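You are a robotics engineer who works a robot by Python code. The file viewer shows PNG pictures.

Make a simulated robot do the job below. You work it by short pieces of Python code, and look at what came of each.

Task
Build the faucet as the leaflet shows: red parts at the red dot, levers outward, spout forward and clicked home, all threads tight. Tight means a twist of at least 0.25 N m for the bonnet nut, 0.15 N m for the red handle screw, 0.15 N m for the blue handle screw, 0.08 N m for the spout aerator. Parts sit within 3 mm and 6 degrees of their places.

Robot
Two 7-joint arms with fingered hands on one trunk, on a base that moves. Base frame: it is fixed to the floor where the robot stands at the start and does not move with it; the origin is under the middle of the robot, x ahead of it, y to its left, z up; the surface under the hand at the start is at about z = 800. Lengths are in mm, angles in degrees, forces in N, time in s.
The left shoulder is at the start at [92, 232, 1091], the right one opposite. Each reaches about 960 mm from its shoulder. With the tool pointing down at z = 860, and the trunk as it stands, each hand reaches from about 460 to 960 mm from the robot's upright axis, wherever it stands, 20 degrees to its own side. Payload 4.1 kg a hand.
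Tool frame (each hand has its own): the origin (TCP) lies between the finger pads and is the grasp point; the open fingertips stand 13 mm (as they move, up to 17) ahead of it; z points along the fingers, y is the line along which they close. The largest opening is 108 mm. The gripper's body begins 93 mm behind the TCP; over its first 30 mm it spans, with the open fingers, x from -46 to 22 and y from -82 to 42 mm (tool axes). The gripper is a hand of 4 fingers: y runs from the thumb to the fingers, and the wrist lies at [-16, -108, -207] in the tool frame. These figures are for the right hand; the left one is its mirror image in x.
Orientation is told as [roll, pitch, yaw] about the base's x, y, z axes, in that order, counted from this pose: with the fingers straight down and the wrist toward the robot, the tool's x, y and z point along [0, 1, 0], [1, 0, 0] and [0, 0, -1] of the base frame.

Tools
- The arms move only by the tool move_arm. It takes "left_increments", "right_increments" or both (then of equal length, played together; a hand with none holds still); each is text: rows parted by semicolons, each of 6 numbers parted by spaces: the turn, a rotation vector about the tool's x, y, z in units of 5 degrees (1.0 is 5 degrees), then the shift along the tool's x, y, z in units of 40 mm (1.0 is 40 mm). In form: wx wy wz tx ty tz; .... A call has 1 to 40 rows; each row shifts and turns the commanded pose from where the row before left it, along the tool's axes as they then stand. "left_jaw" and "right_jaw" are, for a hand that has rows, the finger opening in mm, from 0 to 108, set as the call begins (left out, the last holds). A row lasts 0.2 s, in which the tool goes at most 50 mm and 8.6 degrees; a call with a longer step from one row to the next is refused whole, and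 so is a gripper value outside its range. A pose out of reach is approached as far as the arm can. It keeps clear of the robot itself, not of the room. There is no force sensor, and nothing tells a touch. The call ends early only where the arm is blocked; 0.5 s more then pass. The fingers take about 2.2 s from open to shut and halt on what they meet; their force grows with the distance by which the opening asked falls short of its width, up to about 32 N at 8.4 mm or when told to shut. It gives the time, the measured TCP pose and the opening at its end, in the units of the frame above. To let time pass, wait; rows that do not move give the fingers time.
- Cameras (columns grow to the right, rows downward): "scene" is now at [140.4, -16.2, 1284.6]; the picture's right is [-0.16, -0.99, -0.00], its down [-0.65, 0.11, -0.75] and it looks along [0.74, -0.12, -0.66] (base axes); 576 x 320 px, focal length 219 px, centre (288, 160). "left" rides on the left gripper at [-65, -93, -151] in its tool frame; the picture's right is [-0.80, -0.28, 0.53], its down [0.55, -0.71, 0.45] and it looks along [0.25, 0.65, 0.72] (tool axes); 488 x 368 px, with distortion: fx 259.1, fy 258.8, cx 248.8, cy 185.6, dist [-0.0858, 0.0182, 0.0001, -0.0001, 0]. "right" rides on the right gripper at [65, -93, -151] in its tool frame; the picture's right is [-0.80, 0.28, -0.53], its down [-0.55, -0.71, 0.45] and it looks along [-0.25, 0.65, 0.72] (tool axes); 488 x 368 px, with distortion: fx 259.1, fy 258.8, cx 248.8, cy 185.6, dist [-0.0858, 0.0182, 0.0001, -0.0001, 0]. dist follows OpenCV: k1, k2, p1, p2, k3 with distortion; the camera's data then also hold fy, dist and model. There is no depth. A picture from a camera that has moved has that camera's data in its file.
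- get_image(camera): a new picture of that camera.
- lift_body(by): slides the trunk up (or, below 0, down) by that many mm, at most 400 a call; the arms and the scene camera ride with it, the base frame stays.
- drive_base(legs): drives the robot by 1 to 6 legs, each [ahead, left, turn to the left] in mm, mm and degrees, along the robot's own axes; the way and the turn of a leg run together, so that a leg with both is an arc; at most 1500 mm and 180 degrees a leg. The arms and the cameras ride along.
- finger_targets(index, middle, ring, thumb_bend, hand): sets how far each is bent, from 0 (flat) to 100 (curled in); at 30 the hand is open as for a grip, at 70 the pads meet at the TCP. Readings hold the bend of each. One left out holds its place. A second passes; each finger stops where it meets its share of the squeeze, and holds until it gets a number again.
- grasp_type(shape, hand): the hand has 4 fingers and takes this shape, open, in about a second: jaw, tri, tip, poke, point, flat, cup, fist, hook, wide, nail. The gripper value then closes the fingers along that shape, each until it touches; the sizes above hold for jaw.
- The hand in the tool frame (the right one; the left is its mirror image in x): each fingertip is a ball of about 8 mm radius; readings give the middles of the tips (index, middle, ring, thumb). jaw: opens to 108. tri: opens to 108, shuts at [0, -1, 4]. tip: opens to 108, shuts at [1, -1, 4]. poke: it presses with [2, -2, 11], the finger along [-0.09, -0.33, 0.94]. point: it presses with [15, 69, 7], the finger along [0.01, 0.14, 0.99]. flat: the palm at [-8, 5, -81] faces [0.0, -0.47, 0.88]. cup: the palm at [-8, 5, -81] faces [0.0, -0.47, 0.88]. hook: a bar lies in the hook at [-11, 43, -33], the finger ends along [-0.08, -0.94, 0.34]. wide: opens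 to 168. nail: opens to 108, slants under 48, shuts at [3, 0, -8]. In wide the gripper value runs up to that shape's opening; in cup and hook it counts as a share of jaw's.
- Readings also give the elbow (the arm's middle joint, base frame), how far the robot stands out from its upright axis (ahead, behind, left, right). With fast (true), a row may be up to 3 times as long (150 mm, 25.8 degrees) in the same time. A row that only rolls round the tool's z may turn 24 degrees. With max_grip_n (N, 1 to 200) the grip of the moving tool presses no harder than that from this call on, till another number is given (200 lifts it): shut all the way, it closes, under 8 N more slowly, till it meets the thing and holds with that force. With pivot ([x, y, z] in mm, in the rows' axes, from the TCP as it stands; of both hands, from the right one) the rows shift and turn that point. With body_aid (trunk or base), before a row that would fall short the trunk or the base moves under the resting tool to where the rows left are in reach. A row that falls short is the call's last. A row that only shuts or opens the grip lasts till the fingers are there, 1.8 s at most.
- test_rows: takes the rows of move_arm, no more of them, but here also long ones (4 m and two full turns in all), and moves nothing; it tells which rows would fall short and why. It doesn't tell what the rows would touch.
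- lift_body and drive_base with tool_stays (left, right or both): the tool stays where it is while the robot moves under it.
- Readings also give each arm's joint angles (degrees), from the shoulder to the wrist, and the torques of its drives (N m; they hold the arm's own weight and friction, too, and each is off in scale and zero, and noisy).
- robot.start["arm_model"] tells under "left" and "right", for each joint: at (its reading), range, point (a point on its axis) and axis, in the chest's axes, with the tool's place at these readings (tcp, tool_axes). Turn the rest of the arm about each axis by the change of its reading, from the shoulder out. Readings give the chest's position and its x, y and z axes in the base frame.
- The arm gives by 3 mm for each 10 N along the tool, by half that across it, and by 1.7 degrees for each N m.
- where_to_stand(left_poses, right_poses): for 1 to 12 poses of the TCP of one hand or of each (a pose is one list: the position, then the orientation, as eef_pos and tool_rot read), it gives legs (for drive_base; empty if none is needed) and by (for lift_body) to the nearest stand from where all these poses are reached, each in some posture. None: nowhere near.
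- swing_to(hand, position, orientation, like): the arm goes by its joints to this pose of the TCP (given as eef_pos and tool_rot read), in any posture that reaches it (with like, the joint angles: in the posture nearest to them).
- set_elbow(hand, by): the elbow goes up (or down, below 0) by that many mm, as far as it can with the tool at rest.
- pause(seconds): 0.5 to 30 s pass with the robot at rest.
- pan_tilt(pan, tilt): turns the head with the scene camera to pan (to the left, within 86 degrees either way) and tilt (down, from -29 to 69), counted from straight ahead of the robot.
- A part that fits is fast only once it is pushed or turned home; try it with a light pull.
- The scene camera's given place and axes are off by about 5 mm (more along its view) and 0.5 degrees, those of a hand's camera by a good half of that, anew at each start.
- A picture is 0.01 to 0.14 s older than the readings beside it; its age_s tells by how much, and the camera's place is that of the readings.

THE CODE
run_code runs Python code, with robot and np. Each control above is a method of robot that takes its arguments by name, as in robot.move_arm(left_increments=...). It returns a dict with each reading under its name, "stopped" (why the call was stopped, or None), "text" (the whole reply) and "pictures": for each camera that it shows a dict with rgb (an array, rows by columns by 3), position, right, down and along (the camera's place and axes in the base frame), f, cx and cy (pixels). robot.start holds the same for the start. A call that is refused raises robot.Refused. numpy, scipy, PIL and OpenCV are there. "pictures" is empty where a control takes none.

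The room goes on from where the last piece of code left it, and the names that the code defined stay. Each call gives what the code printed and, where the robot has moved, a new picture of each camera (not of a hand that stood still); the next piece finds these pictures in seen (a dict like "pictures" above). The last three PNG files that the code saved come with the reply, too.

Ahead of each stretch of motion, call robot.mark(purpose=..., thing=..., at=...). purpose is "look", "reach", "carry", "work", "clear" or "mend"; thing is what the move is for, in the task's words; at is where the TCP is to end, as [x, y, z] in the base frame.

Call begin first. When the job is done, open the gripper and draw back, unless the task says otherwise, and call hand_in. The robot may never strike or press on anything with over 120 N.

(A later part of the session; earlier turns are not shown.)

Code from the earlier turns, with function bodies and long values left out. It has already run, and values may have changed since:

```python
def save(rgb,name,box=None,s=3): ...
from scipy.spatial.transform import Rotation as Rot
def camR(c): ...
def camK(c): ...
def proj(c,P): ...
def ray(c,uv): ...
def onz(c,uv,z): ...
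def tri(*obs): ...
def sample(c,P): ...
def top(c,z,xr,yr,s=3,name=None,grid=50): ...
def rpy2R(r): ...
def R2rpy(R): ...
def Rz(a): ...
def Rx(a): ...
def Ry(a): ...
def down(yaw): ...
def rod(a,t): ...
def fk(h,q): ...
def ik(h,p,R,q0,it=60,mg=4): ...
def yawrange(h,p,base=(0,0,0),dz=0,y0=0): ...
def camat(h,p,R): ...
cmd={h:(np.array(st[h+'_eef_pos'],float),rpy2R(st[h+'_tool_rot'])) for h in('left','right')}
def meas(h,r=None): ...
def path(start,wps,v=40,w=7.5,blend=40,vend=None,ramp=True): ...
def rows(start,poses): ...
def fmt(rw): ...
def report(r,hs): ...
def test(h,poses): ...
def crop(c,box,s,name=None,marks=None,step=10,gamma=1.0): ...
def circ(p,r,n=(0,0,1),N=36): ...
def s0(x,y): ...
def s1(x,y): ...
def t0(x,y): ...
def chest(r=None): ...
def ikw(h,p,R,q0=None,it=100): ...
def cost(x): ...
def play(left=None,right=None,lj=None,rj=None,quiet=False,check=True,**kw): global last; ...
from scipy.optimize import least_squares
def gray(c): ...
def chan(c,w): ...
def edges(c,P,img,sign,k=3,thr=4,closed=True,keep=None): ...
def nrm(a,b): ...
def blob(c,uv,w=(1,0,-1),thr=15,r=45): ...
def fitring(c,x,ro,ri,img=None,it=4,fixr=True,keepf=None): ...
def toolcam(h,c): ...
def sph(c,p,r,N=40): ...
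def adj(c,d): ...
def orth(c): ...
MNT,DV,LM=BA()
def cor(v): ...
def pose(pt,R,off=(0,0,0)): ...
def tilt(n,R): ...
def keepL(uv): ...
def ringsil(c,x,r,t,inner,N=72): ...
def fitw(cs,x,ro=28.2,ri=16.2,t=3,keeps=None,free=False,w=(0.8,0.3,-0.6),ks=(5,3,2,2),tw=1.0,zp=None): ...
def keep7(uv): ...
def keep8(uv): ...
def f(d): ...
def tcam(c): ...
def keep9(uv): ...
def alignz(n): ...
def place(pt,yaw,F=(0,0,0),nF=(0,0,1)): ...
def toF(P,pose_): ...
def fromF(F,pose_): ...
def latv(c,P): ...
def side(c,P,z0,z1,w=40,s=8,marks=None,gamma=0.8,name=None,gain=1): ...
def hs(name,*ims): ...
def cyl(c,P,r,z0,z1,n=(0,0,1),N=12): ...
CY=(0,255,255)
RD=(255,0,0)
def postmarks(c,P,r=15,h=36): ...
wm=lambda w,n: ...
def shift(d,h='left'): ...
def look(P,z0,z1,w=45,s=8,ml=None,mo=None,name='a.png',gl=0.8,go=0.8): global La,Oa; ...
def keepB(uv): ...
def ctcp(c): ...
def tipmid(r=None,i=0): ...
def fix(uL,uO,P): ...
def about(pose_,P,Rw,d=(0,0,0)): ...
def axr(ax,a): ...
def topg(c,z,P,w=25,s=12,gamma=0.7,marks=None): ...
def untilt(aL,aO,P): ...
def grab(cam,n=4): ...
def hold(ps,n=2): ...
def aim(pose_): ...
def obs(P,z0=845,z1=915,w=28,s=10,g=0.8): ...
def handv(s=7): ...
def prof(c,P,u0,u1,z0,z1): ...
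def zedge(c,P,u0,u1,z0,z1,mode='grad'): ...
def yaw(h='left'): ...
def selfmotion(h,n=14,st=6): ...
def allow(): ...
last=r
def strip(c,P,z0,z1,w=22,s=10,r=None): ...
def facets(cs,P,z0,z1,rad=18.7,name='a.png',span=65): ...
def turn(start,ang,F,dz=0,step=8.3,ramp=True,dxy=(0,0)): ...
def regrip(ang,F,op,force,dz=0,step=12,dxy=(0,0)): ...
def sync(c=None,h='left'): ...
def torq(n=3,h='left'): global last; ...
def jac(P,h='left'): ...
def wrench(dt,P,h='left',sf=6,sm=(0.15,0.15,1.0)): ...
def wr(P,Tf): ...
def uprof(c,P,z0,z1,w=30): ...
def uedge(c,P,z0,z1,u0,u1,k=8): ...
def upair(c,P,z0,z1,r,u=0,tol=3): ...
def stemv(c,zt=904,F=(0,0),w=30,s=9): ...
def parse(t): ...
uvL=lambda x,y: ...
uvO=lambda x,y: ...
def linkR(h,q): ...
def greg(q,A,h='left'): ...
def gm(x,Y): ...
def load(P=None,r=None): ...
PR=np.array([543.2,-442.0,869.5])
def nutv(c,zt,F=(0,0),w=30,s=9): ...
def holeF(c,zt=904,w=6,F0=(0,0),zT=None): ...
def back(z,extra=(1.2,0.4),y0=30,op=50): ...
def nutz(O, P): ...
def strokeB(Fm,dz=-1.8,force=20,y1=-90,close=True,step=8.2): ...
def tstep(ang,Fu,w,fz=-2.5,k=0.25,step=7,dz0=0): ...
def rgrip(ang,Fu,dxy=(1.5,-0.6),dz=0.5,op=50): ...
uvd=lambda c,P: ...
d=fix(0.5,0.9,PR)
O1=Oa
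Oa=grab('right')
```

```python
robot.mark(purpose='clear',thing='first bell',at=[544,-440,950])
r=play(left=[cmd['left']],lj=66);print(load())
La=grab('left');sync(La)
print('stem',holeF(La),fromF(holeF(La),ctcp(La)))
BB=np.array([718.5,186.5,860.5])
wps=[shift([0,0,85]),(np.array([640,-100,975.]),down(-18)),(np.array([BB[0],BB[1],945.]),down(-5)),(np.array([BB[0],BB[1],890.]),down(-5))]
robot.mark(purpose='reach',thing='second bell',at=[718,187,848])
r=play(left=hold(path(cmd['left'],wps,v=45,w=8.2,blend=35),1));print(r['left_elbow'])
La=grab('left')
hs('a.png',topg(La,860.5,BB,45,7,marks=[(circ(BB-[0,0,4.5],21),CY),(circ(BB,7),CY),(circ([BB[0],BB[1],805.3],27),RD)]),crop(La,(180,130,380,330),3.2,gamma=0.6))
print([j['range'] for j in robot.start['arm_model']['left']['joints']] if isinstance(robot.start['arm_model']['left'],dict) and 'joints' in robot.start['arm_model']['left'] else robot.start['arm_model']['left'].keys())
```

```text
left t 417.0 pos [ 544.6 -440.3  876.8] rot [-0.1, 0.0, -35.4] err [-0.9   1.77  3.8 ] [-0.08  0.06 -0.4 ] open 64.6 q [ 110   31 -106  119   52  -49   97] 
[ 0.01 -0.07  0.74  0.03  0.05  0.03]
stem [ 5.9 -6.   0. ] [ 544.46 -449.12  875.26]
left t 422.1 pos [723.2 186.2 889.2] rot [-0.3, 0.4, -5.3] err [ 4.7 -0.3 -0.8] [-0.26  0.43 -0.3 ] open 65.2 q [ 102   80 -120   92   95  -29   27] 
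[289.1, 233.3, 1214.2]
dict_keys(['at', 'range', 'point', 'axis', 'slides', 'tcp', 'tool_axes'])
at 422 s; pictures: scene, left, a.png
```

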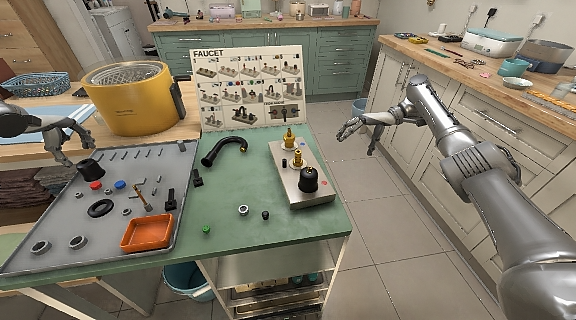

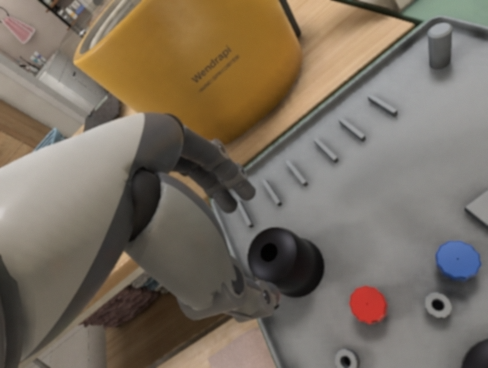

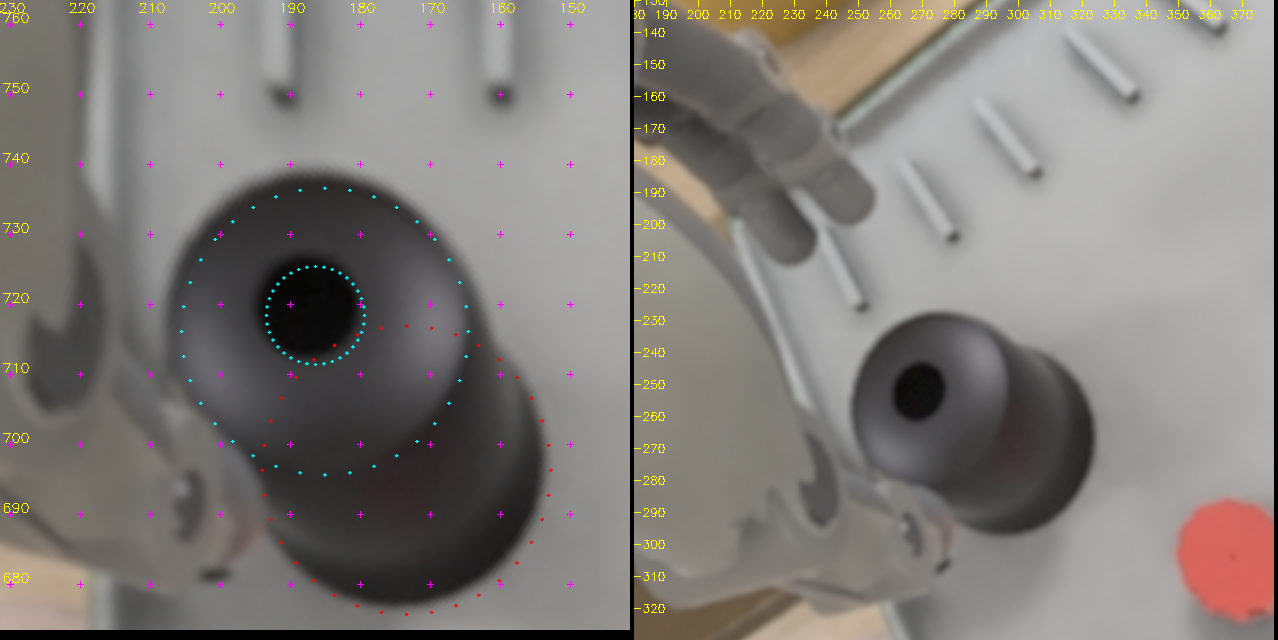

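```python
print(robot.start['arm_model']['left']['range'])
BB=np.array([719.7,187.5,860.5])
pc=ctcp(La);print(pc[0],toF(BB,pc))
d=BB-pc[0]-[0.0,0.3,0];d[2]=849-(pc[0][2]+last['left_eef_pos'][2])/2
r=play(left=hold(path(cmd['left'],[shift([d[0],d[1],-15]),shift(d)],v=14,blend=6),1))
r=play(left=[cmd['left']],lj=0,max_grip_n=14);print(r['left_fingertips'],load())
La=grab('left');Ft=tcam(La)
zT=(ctcp(La)[0][2]+r['left_eef_pos'][2])/2;zF=860.5-zT;zb=805.3-zT;print(zF,zb)
hs('a.png',topg(Ft,zF,(0,0),35,9,marks=[(circ([0,0,zF],7),CY),(circ([0,0,zF-4.5],21),CY),(circ([0,0,zb],27),RD)]),topg(Ft,zb,(0,0),35,9,marks=[(circ([0,0,zb],27),RD)]))
```

```text
[[-66.0, 170.0], [-23.0, 147.0], [-147.0, 147.0], [2.0, 144.0], [-164.0, 164.0], [-115.0, 115.0], [-172.0, 172.0]]
[721.95 185.85 888.56] [ -2.18   1.56 -28.07]
left t 423.7 pos [721.1 186.3 848.4] rot [-0.3, 0.4, -5.3] err [ 4.85 -1.55 -1.72] [-0.26  0.43 -0.3 ] open 65.2 q [  99   79 -122   92   90  -24   32] 
left t 425.4 pos [721.1 186.5 848.4] rot [-0.3, 0.4, -5.3] err [ 4.85 -1.35 -1.72] [-0.26  0.43 -0.3 ] open 41.9 q [  99   79 -122   92   90  -24   32] 
[[-9.0, 26.6, 3.5], [9.6, 27.6, 3.7], [27.1, -7.4, -65.1], [2.2, -30.5, 3.2]] [ 0.46  0.49  0.6  -0.03  0.06 -0.02]
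11.861449337679687 -43.33855066232036
at 425 s; pictures: scene, left, a.png
```

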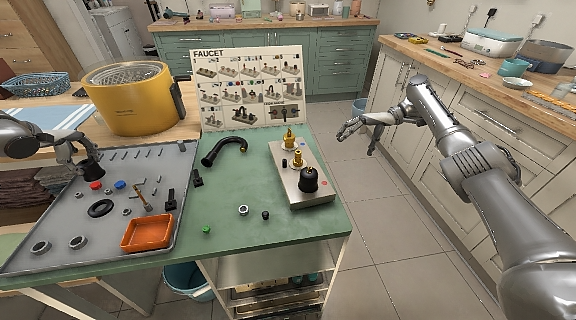

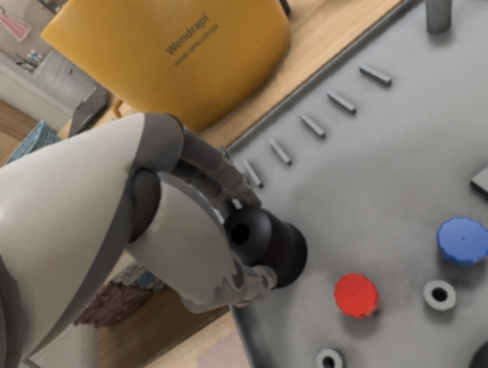

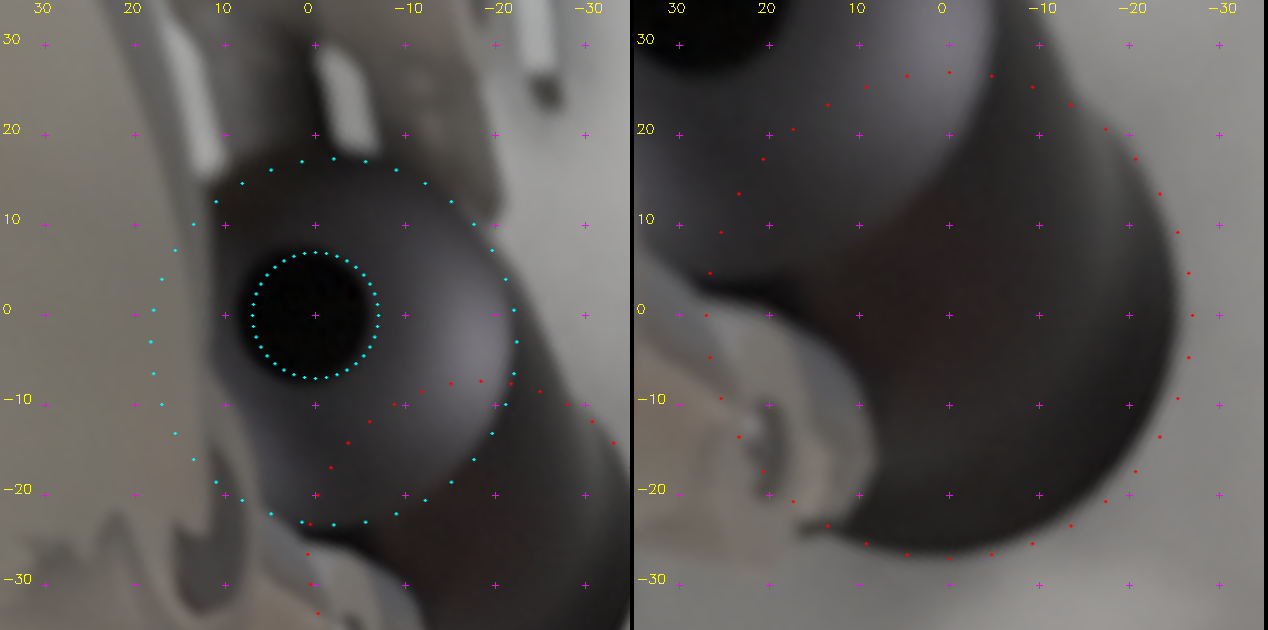

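```python
Fb=np.array([0.1,1.1,0])
robot.mark(purpose='carry',thing='second bell',at=[732,-421,880])
sync(La)
PB=np.array([732.8,-421.3,869.5])
tgt=place([PB[0]+2,PB[1],911-zb],-40,F=Fb)
wps=[shift([0,0,135]),(np.array([728,-200,990.]),down(-25)),(tgt[0]+[0,0,30],tgt[1]),tgt]
r=play(left=hold(path(cmd['left'],wps,v=42,w=8,blend=45),1));print(r['left_elbow'],load(),r['left_fingertips'])
look(PB,835,975,40,6,gl=0.6,go=0.7)
for z_ in (916,921,930,940): print('O',z_,upair(Oa,PB,z_-1,z_+1,24.5 if z_>918 else 26.5,0,4))
print('O post',upair(Oa,PB,840,850,15,0),'nut',upair(Oa,PB,863,868,19,0))
hs('b.png',side(La,PB,780,900,36,7,None,0.7),side(La,PB,900,1000,30,8,None,0.55))
print('L hole',upair(La,PB,964,968,7,0,3))
```

```text
left t 431.1 pos [ 733.6 -420.8  953.9] rot [-0.4, 0.0, -40.4] err [-0.42  1.28 -0.44] [-0.31  0.26 -0.4 ] open 40.5 q [ 113   28 -104   82   96  -36   41] 
[444.6, -78.9, 1244.7] [ 0.55 -0.02  0.51 -0.06  0.03 -0.03] [[-10.6, 25.4, 4.2], [9.6, 27.6, 3.7], [26.7, -4.8, -71.4], [2.2, -30.5, 3.2]]
lat L [-0.11 -0.99] lat O [ 0.97 -0.23]
O 916 (-26.4, 27.0, 0.3)
O 921 (-24.7, 24.9, 0.1)
O 930 (-23.9, 24.0, 0.05)
O 940 (-23.6, 23.7, 0.05)
O post (-15.3, 14.7, -0.3) nut (-20.7, 19.8, -0.45)
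L hole (-9.6, 4.9, -2.35)
at 431 s; pictures: scene, left, a.png, b.png
```

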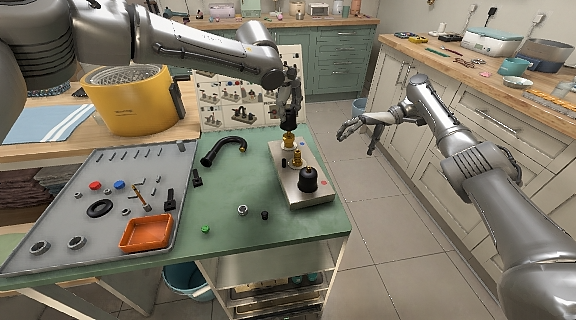

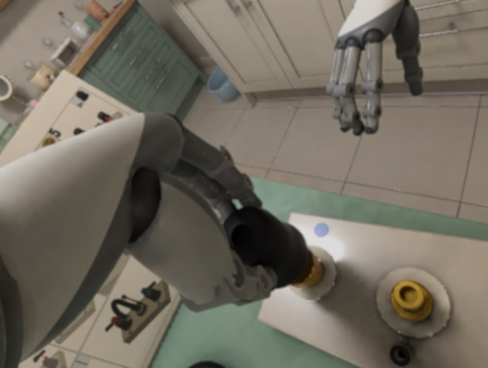

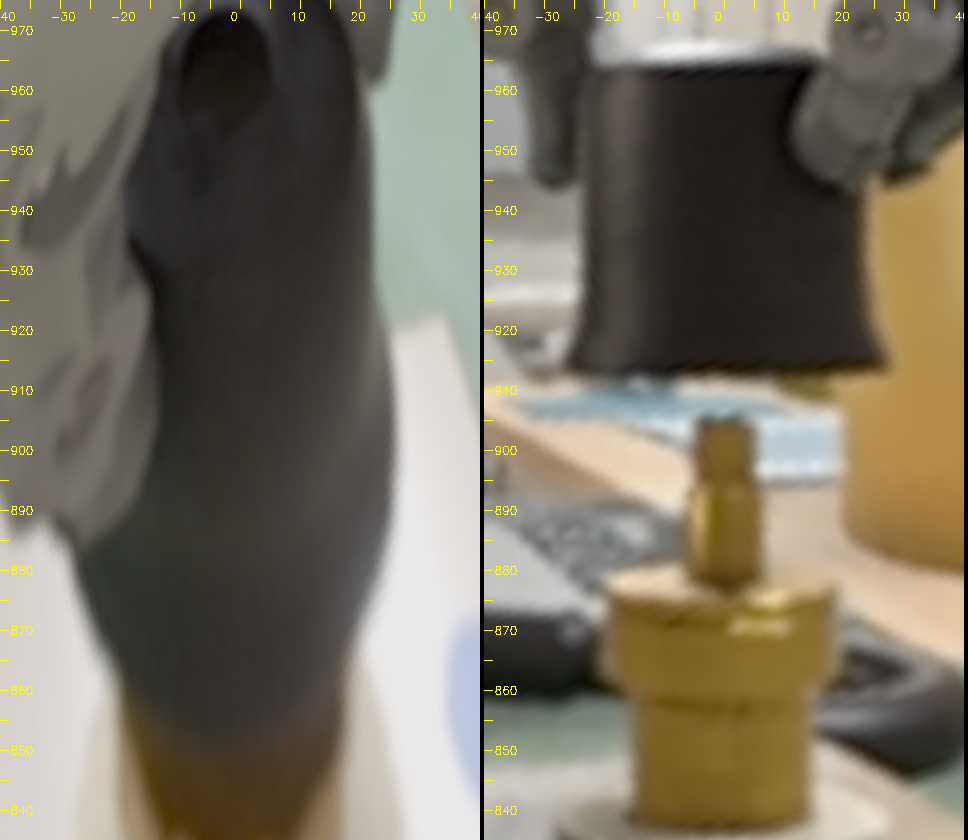

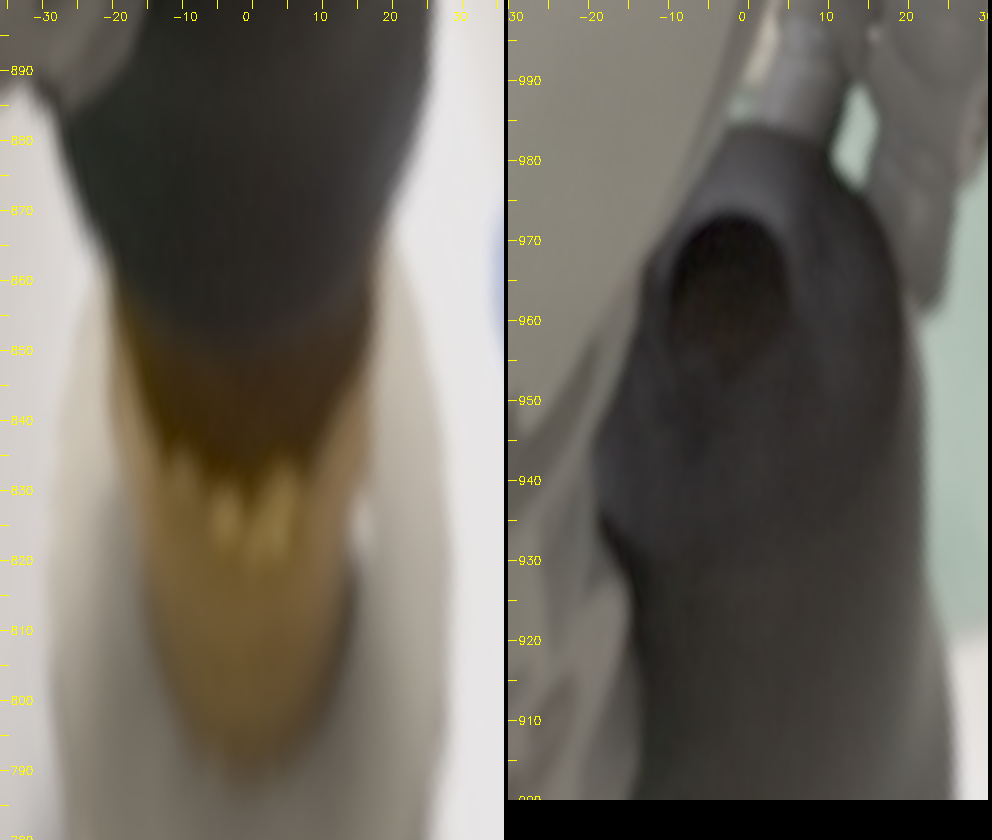

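```python
d=fix(-0.9,0.45,PB);print(d)
r=play(left=hold(path(cmd['left'],[shift(d+[0,0,-15]),shift(d+[0,0,-33])],v=12,blend=4),1));print(load())
La=grab('left');Oa=grab('right')
for z_ in (883,888,897,907): print('O',z_,upair(Oa,PB,z_-1,z_+1,24.5 if z_>885 else 26.5,0,3.5))
print('O post',upair(Oa,PB,840,850,15,0))
print('L hole',upair(La,PB,931,935,7,0,3))
hs('a.png',side(La,PB,750,945,36,5,None,0.7),side(Oa,PB,830,945,36,7,None,0.7))
```

```text
[-0.66 -0.83  0.  ]
left t 432.8 pos [ 729.4 -422.6  923.4] rot [-0.4, 0.0, -40.4] err [-3.95  0.31  2.06] [-0.31  0.26 -0.4 ] open 40.6 q [ 112   27 -106   84   91  -34   46] 
[-1.02  1.17  2.33 -0.05  0.09 -0.12]
O 883 (-29.9, 24.5, -2.7)
O 888 (-28.0, 23.1, -2.45)
O 897 (-26.9, 21.6, -2.65)
O 907 (-26.3, 21.1, -2.6)
O post (-15.3, 14.7, -0.3)
L hole (-9.9, 7.9, -1.0)
at 433 s; pictures: scene, left, a.png
```

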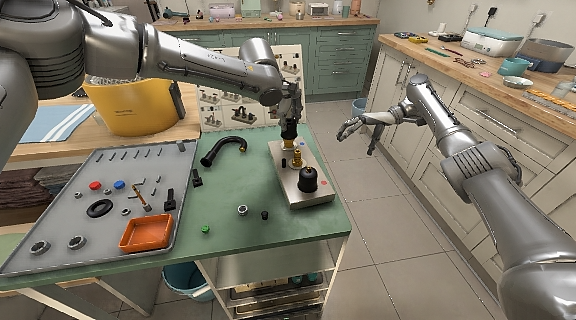

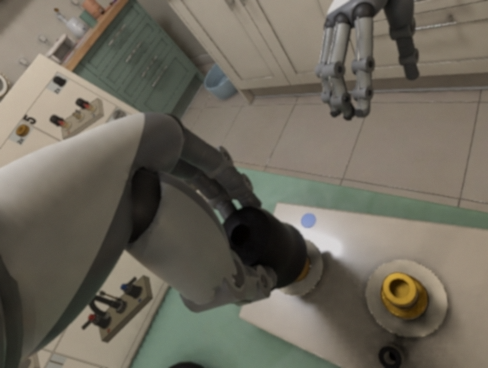

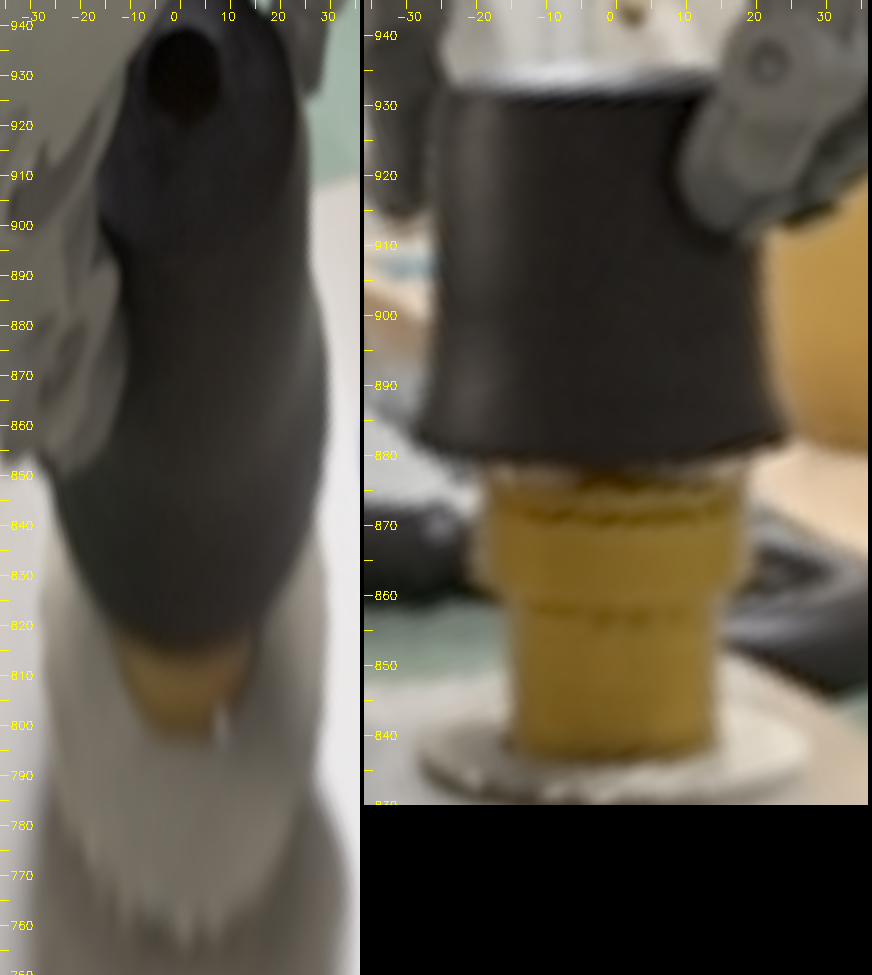

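```python
d=fix(0,-2.1,PB);print(d)
r=play(left=hold(path(cmd['left'],[shift(d+[0,0,-1]),shift(d+[0,0,-25])],v=7,blend=1),1));print(load())
look(PB,825,925,36,8,gl=0.55,go=0.7)
for z_ in (858,863,875,885): print('O',z_,upair(Oa,PB,z_-1,z_+1,24.5 if z_>860 else 26.5,0,3.5))
print('O post',upair(Oa,PB,840,848,15,0))
```

```text
[ 2.12 -0.18  0.  ]
left t 434.7 pos [ 731.6 -423.1  897.6] rot [-0.4, 0.0, -40.4] err [-3.87 -0.01  1.26] [-0.31  0.26 -0.4 ] open 40.6 q [ 110   26 -109   83   88  -31   48] 
[-0.52  0.7   1.68 -0.01  0.04  0.02]
lat L [-0.09 -1.  ] lat O [ 0.97 -0.23]
O 858 (-25.9, 26.0, 0.05)
O 863 (-27.0, 23.7, -1.65)
O 875 (-24.2, 23.8, -0.2)
O 885 (-24.1, 23.5, -0.3)
O post (-15.4, 14.7, -0.35)
at 435 s; pictures: scene, left, a.png
```

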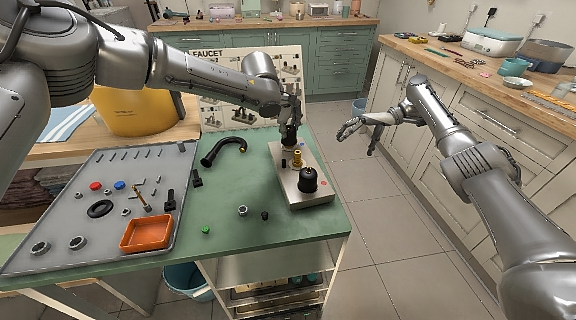

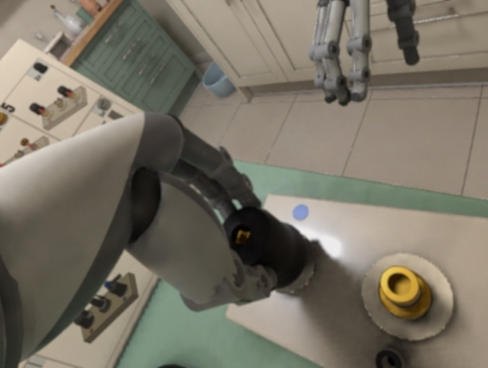

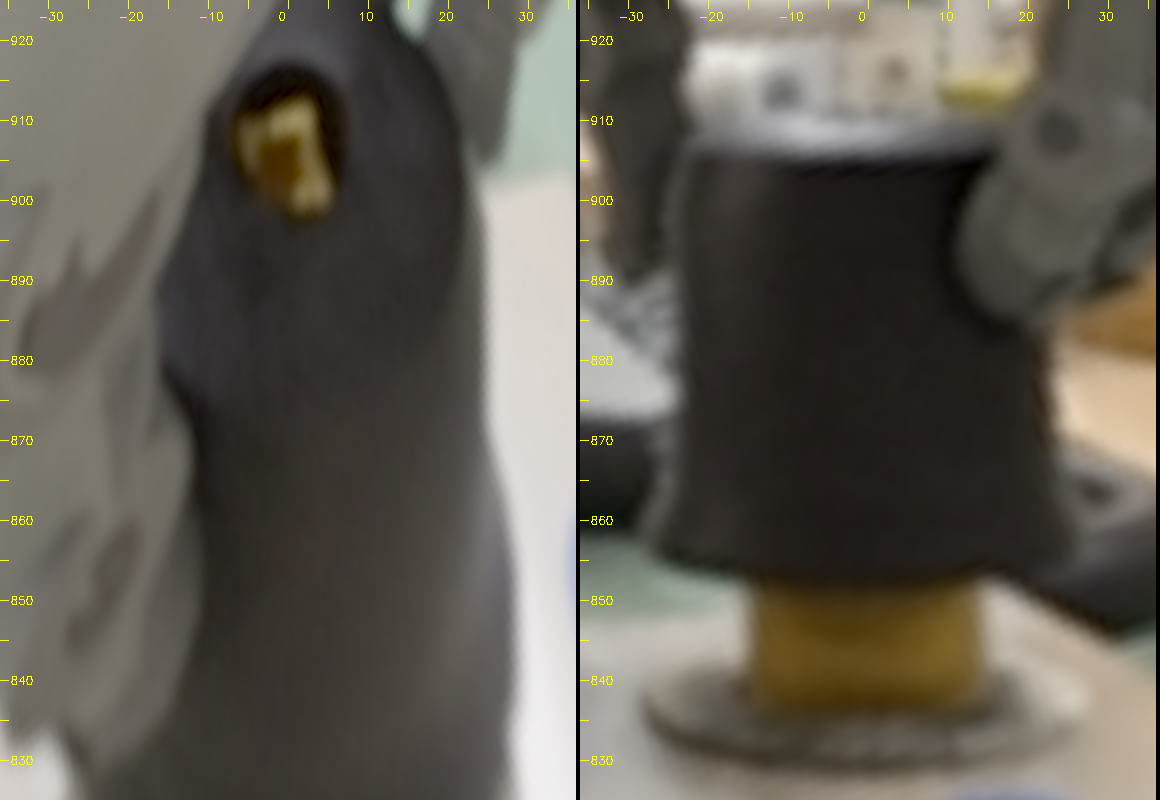

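```python
d=fix(1.0,0,PB);print(d)
r=play(left=hold(path(cmd['left'],[shift(d+[0,0,-0.5]),shift(d+[0,0,-21])],v=5,blend=0.5),1));w=load();print(w)
if w[2]>-4 and np.hypot(w[0],w[1])<5:
    robot.mark(purpose='work',thing='second bell: press home',at=[732,-422,878])
    r=play(left=hold([shift([0,0,-1.2]),shift([0,0,-2.4])],1));print(load())
look(PB,825,925,36,8,gl=0.55,go=0.7)
```

```text
[0.24 0.98 0.  ]
left t 436.8 pos [ 732.5 -422.1  879.6] rot [-0.2, -0.2, -40.4] err [-3.21  0.01  4.26] [-0.28 -0.02 -0.4 ] open 40.0 q [ 108   25 -110   83   85  -30   50] 
[-1.09  0.97 -4.43 -0.12  0.18 -0.15]
lat L [-0.09 -1.  ] lat O [ 0.97 -0.23]
at 437 s; pictures: scene, left, a.png
```

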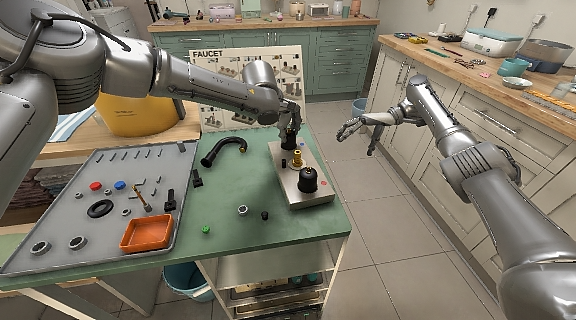

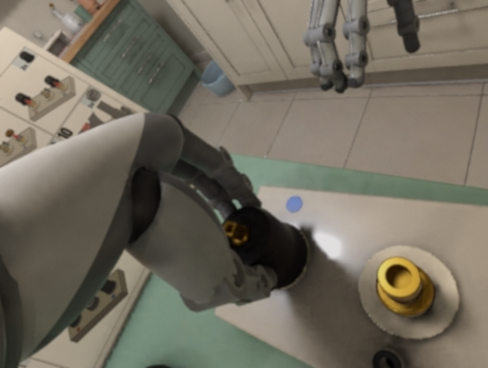

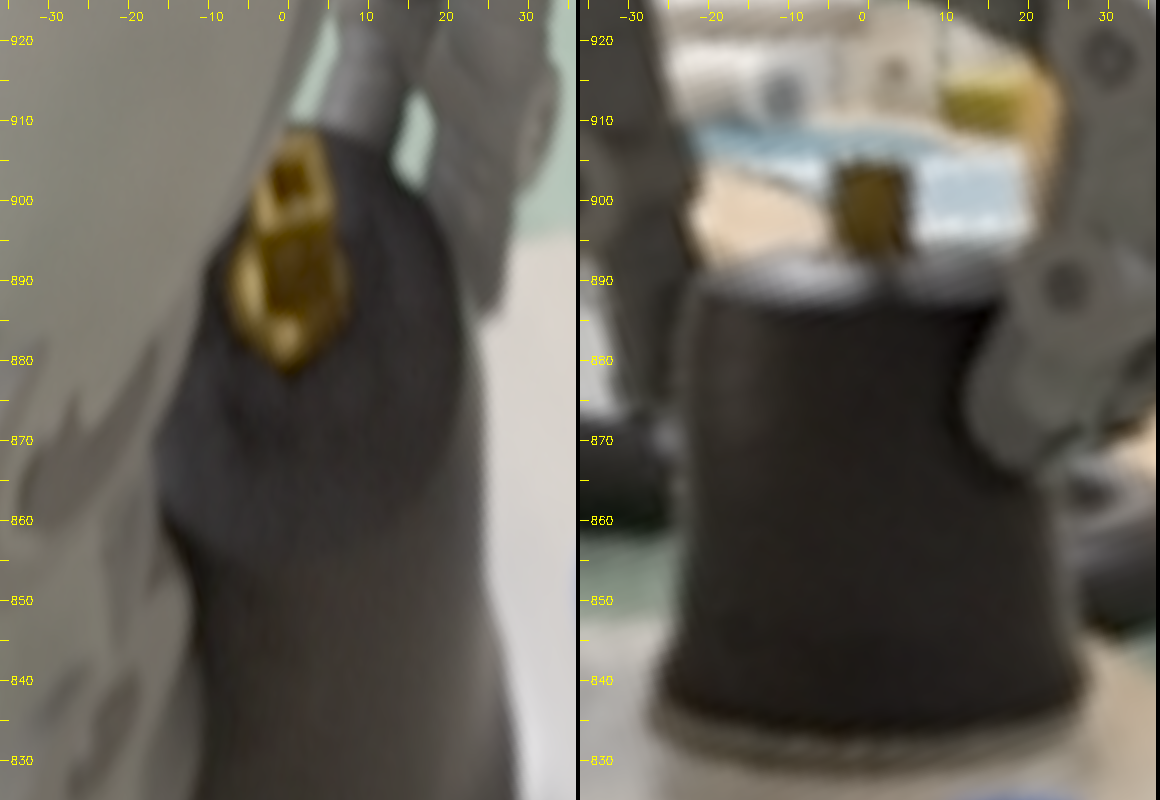

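```python
RG=np.array(robot.start['arm_model']['left']['range'])
def iks(h,p,R,n=40,seed=0):
    rg=np.array(robot.start['arm_model'][h]['range']);rs=np.random.RandomState(seed);c,A=chest();pc=A.T@(np.array(p)-c);Rc=A.T@R;out=[]
    for i in range(n):
        q0=rg[:,0]+(rg[:,1]-rg[:,0])*rs.uniform(0.1,0.9,7)
        def f(q):
            a,B,_,_=fk(h,q);return np.r_[(a-pc),Rot.from_matrix(Rc.T@B).as_rotvec()*300,0.3*((q-rg.mean(1))/(rg[:,1]-rg[:,0])*2)**5]
        o=least_squares(f,q0,bounds=(rg[:,0]+1,rg[:,1]-1),max_nfev=60)
        if np.linalg.norm(o.fun[:6])<1:
            m=np.minimum(o.x-rg[:,0],rg[:,1]-o.x).min();el=c+A@fk(h,o.x)[2][3]
            if not any(abs(o.x-q).max()<25 for _,q,_ in out): out.append((m,o.x,el))
    return sorted(out,key=lambda t:-t[0])
for nm,p,y in(('L1',(556,-71,815),100),('L2',(637,-129,812),109),('red',(544,-441,900),96)):
    print(nm,y)
    for m,q,el in iks('left',p,down(y),14)[:4]: print('  ',round(m),q.round(),el.round())
    print(robot.where_to_stand(left_poses=[list(p)+[0,0,y]])['text'][:200])
```

```text
L1 100
   20 [ 100.   48. -110.   94.  -86.   95.  -20.] [ 433.   76. 1192.]
legs: []
by: 0.0
L2 109
   19 [ 101.   34. -114.   68.  -76.   96.  -25.] [ 464.  -14. 1173.]
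legs: [[75.0, 0.0, 0.0]]
by: 0.0
red 96
   8 [ 116.   -0. -108.   49.  -61.  107.  -24.] [ 416. -254. 1197.]
   6 [ 132.   -6. -119.   67.  144.  -92.  166.] [ 351. -309. 1259.]
legs: [[75.0, -75.0, 0.0]]
by: 0.0
at 437 s; pictures: scene
```

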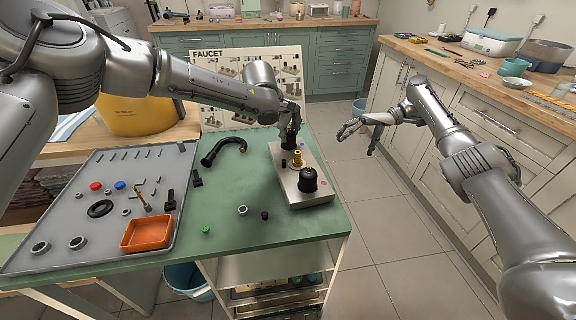

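```python
robot.mark(purpose='clear',thing='second bell',at=[732,-422,940])
r=play(left=[cmd['left']],lj=60)
La=grab('left');sync(La)
V2=np.array([637,-129,814.])
wps=[shift([0,0,70]),(np.array([670,-240,945.]),down(-60)),(np.array([V2[0],V2[1],900.]),down(-71)),(np.array([V2[0],V2[1],852.]),down(-71))]
robot.mark(purpose='reach',thing='lever for the blue side',at=[637,-129,816])
r=play(left=hold(path(cmd['left'],wps,v=42,w=8.2,blend=35),1));print(r['left_elbow'])
La=grab('left',8);S=grab('scene',8)
hs('a.png',topg(La,814,V2+[15,5,0],55,7,gamma=0.55),crop(La,(200,170,380,350),4,gamma=0.55))
hs('b.png',crop(S,(150,160,220,230),10,gamma=0.6))
```

```text
left t 438.3 pos [ 732.9 -423.5  877.8] rot [-0.4, -0.1, -40.4] err [-2.81 -1.39  2.46] [-0.37  0.18 -0.4 ] open 59.8 q [ 108   25 -110   83   85  -30   51] 
left t 441.9 pos [ 638.5 -130.3  852.7] rot [0.0, 0.1, -71.2] err [ 1.5 -1.3  0.7] [ 0.09  0.03 -0.2 ] open 59.9 q [ 92  67 -94 108 114 -37 -23] 
[365.4, 187.5, 1173.7]
at 442 s; pictures: scene, left, a.png, b.png
```

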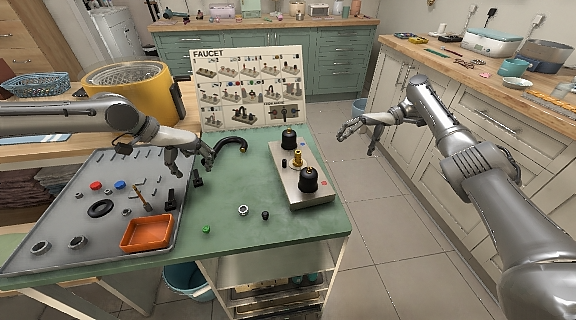

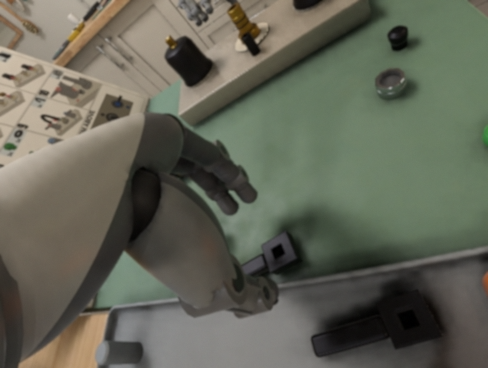

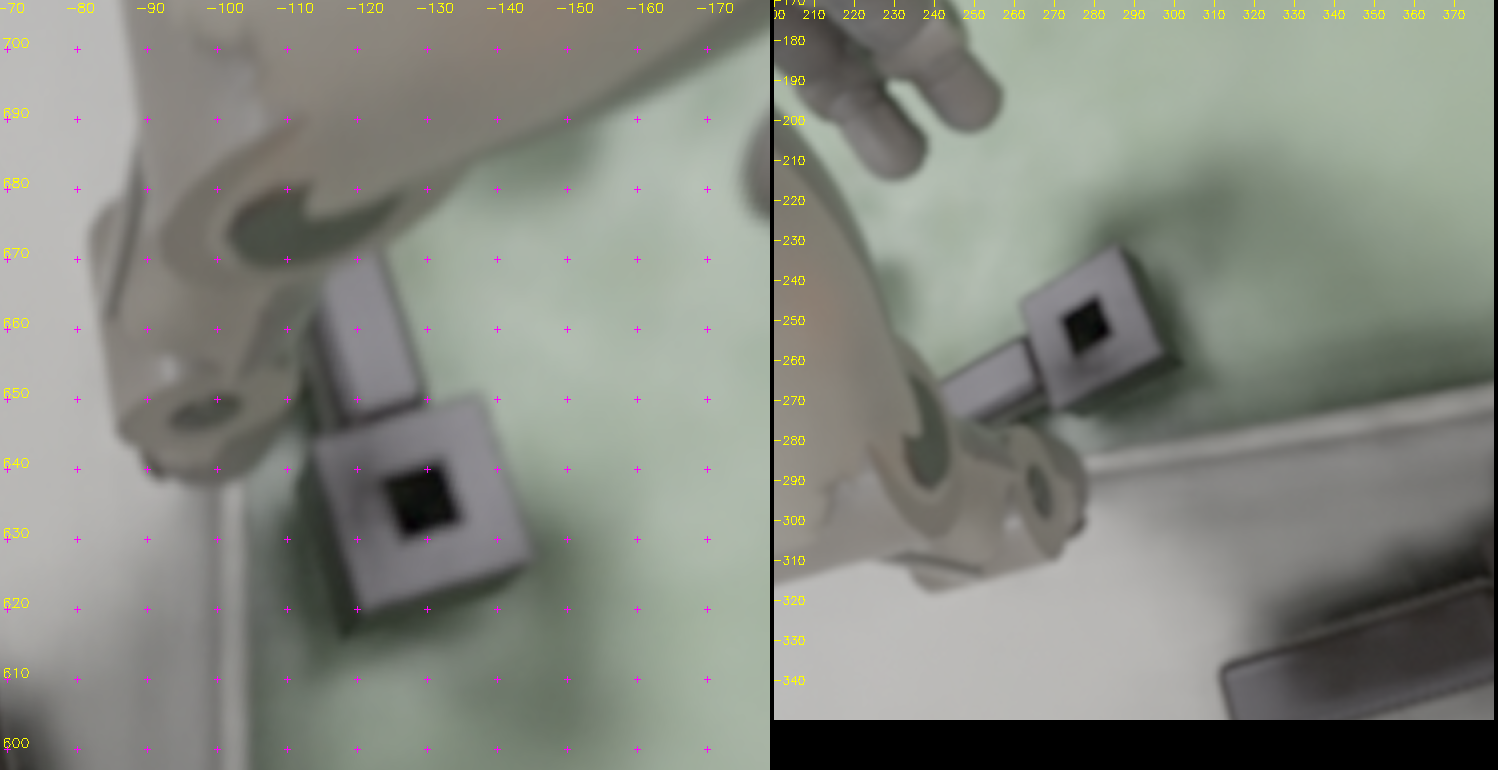

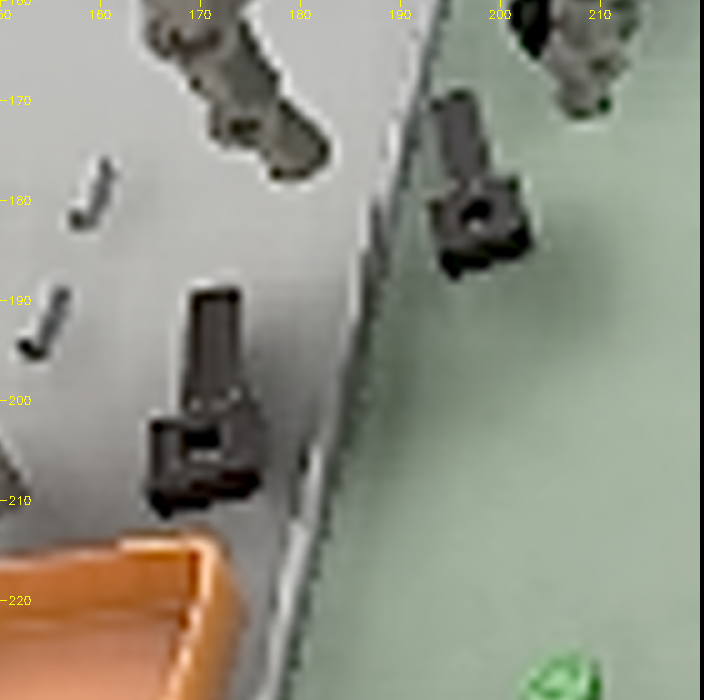

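```python
hs('a.png',crop(La,(250,222,320,292),14,step=5,gamma=0.5))
hs('b.png',crop(La,(300,240,488,368),6.3,gamma=0.5))
print(La['position'])
```

```text
[ 547.46  -62.56 1001.53]
at 442 s; pictures: a.png, b.png
```

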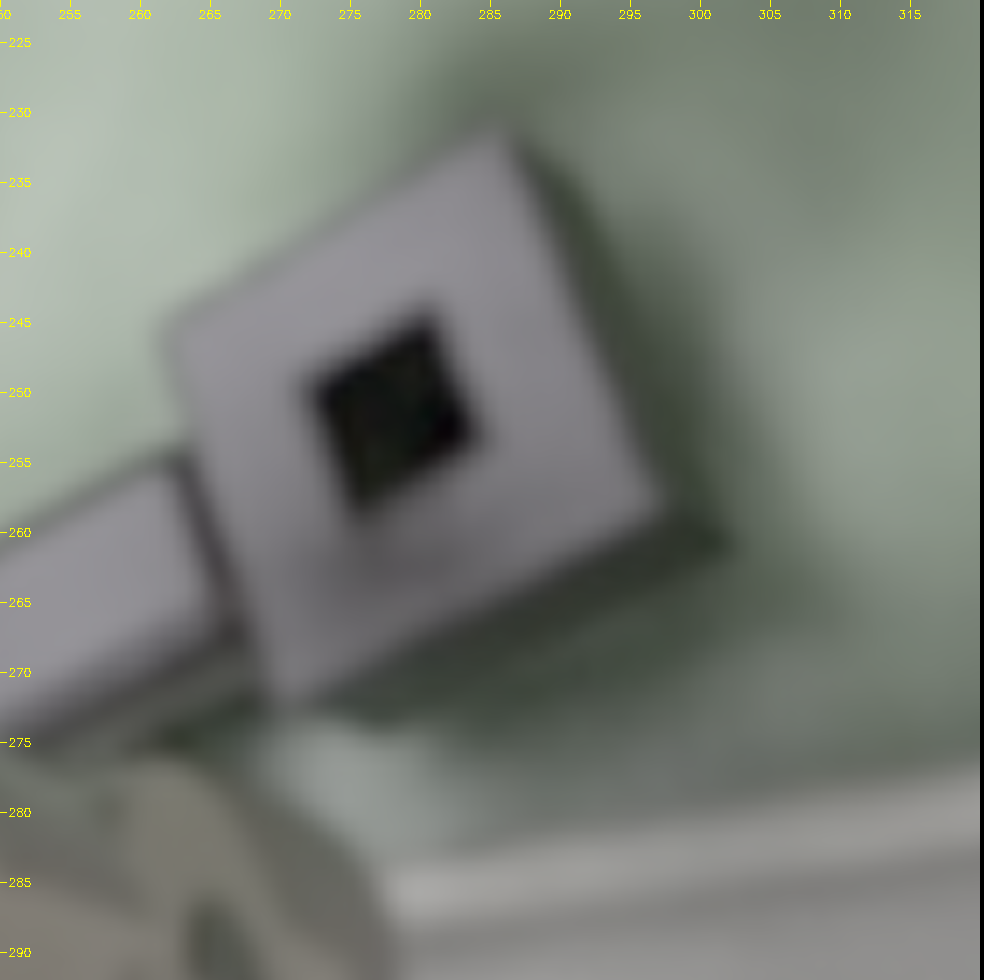

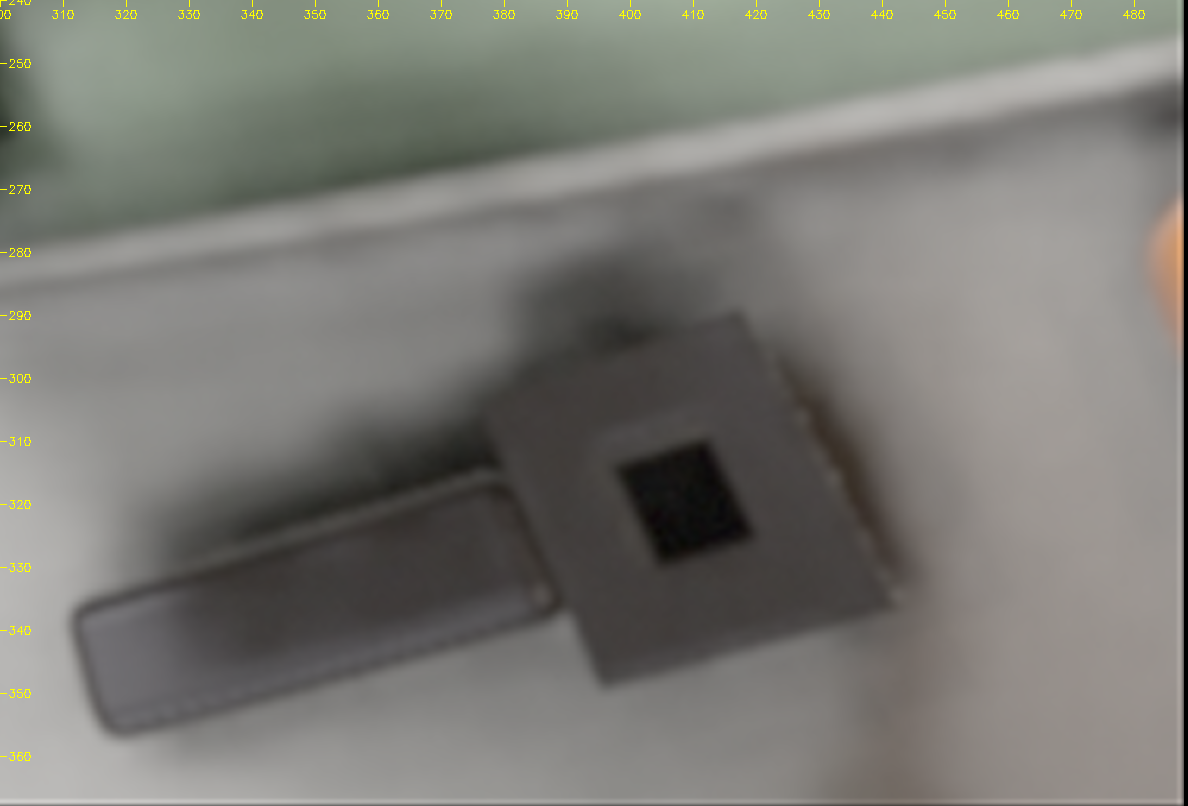

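```python
u=lambda x,y:np.array([250+x/14,222+y/14])
b=onz(La,u(733,553),804);print('bottom',b)
for z_ in (813,814,815,816,817,818): print(z_,onz(La,u(672,503),z_))
c2=np.array([onz(La,u(*p),815) for p in((503,122),(672,503),(278,715),(160,322))]);print(c2,np.linalg.norm(np.roll(c2,1,0)-c2,axis=1),c2.mean(0))
h2=np.array([onz(La,u(*p),815) for p in((432,305),(485,440),(355,520),(307,380))]);print(np.linalg.norm(np.roll(h2,1,0)-h2,axis=1),h2.mean(0))
u=lambda x,y:np.array([300+x/6.3,240+y/6.3])
for z_ in(816,819):
    c1=np.array([onz(La,u(*p),z_) for p in((740,310),(895,604),(603,688),(480,408))]);print(c1,np.linalg.norm(np.roll(c1,1,0)-c1,axis=1),c1.mean(0))
a1=np.array([onz(La,u(*p),816) for p in((70,608),(110,742),(495,468),(568,612))]);print(a1)
print('rim outer',[onz(La,u(*p),813).round(1) for p in((0,252),(600,147),(1180,40))],'inner',[onz(La,u(*p),813).round(1) for p in((0,290),(600,190),(1180,80))])
print({k:v for k,v in LM.items() if 'lev' in k.lower() or 'rim' in k.lower() or 'tray' in k.lower()})
```

```text
bottom [ 619.49 -120.53  804.  ]
813 [ 619.4  -121.25  813.  ]
814 [ 619.02 -120.94  814.  ]
815 [ 618.64 -120.63  815.  ]
816 [ 618.26 -120.32  816.  ]
817 [ 617.87 -120.01  817.  ]
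818 [ 617.49 -119.69  818.  ]
[[ 626.48 -144.94  815.  ]
 [ 618.64 -120.63  815.  ]
 [ 643.59 -112.82  815.  ]
 [ 650.15 -137.47  815.  ]] [24.82 25.55 26.15 25.51] [ 634.71 -128.96  815.  ]
[8.9  8.96 9.07 9.17] [ 634.95 -129.01  815.  ]
[[545.39 -87.46 816.  ]
 [540.46 -62.17 816.  ]
 [565.38 -57.09 816.  ]
 [570.46 -81.7  816.  ]] [25.72 25.76 25.44 25.13] [555.42 -72.1  816.  ]
[[545.42 -87.05 819.  ]
 [540.57 -62.18 819.  ]
 [565.09 -57.18 819.  ]
 [570.08 -81.39 819.  ]] [25.3  25.34 25.02 24.72] [555.29 -71.95 819.  ]
[[615.02 -66.43 816.  ]
 [612.36 -54.01 816.  ]
 [570.34 -76.19 816.  ]
 [566.83 -63.4  816.  ]]
rim outer [array([ 619.7, -104.5,  813. ]), array([ 553.4, -105.2,  813. ]), array([ 502.6, -105.2,  813. ])] inner [array([ 620.3, -100.2,  813. ]), array([ 554.5, -101. ,  813. ]), array([ 504. , -101.8,  813. ])]
{'lev1': array([556.4 , -71.02, 818.83]), 'lev2': array([ 637.12, -129.05,  814.17])}
at 442 s; pictures: none, as the robot has not moved
```

```python
V2=np.array([635.3,-129.2,814.])
pc=ctcp(La);off=pc[0]-cmd['left'][0];off[2]=(pc[0][2]+last['left_eef_pos'][2])/2-cmd['left'][0][2];print(off)
t=place([V2[0],V2[1],828.5],-72.5,F=(-9.75,2.2,0));t=(t[0]-off,t[1])
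r=play(left=hold(path(cmd['left'],[(t[0]+[0,0,8],t[1]),t],v=10,blend=4),1),lj=40,max_grip_n=10);print(r['left_fingertips'],load())
La=grab('left');zT=(ctcp(La)[0][2]+r['left_eef_pos'][2])/2;print(zT)
def sq(c,h,ang,z,n=8):
    k=np.array([[-1,-1],[1,-1],[1,1],[-1,1],[-1,-1]])*h
    p=np.concatenate([np.linspace(k[i],k[i+1],n,endpoint=False) for i in range(4)])
    return np.c_[p,np.zeros(len(p))]@Rz(ang).T+[c[0],c[1],z]
def hubv(c,zF,F,ang=0,w=35,s=10,g=0.5): return topg(tcam(c),zF,(0,0),w,s,gamma=g,marks=[(sq(F,12.75,ang,zF),CY),(sq(F,4.5,ang,zF),CY)])
hs('a.png',hubv(La,814-zT,(-9.75,2.2)),topg(La,813,V2,35,10,gamma=0.5))
```

```text
[ 0.59 -0.05  0.62]
left t 443.2 pos [ 636.8 -139.2  828.6] rot [-0.1, 0.2, -72.6] err [ 1.26 -0.08  0.72] [ 0.16  0.16 -0.1 ] open 38.3 q [ 89  65 -94 108 112 -35 -24] 
[[-9.2, 26.0, 4.3], [9.4, 26.3, 3.8], [27.5, -7.4, -60.7], [1.9, -27.0, 3.2]] [ 0.18 -0.19 -0.31  0.09 -0.03  0.11]
827.8080634439369
at 443 s; pictures: scene, left, a.png
```

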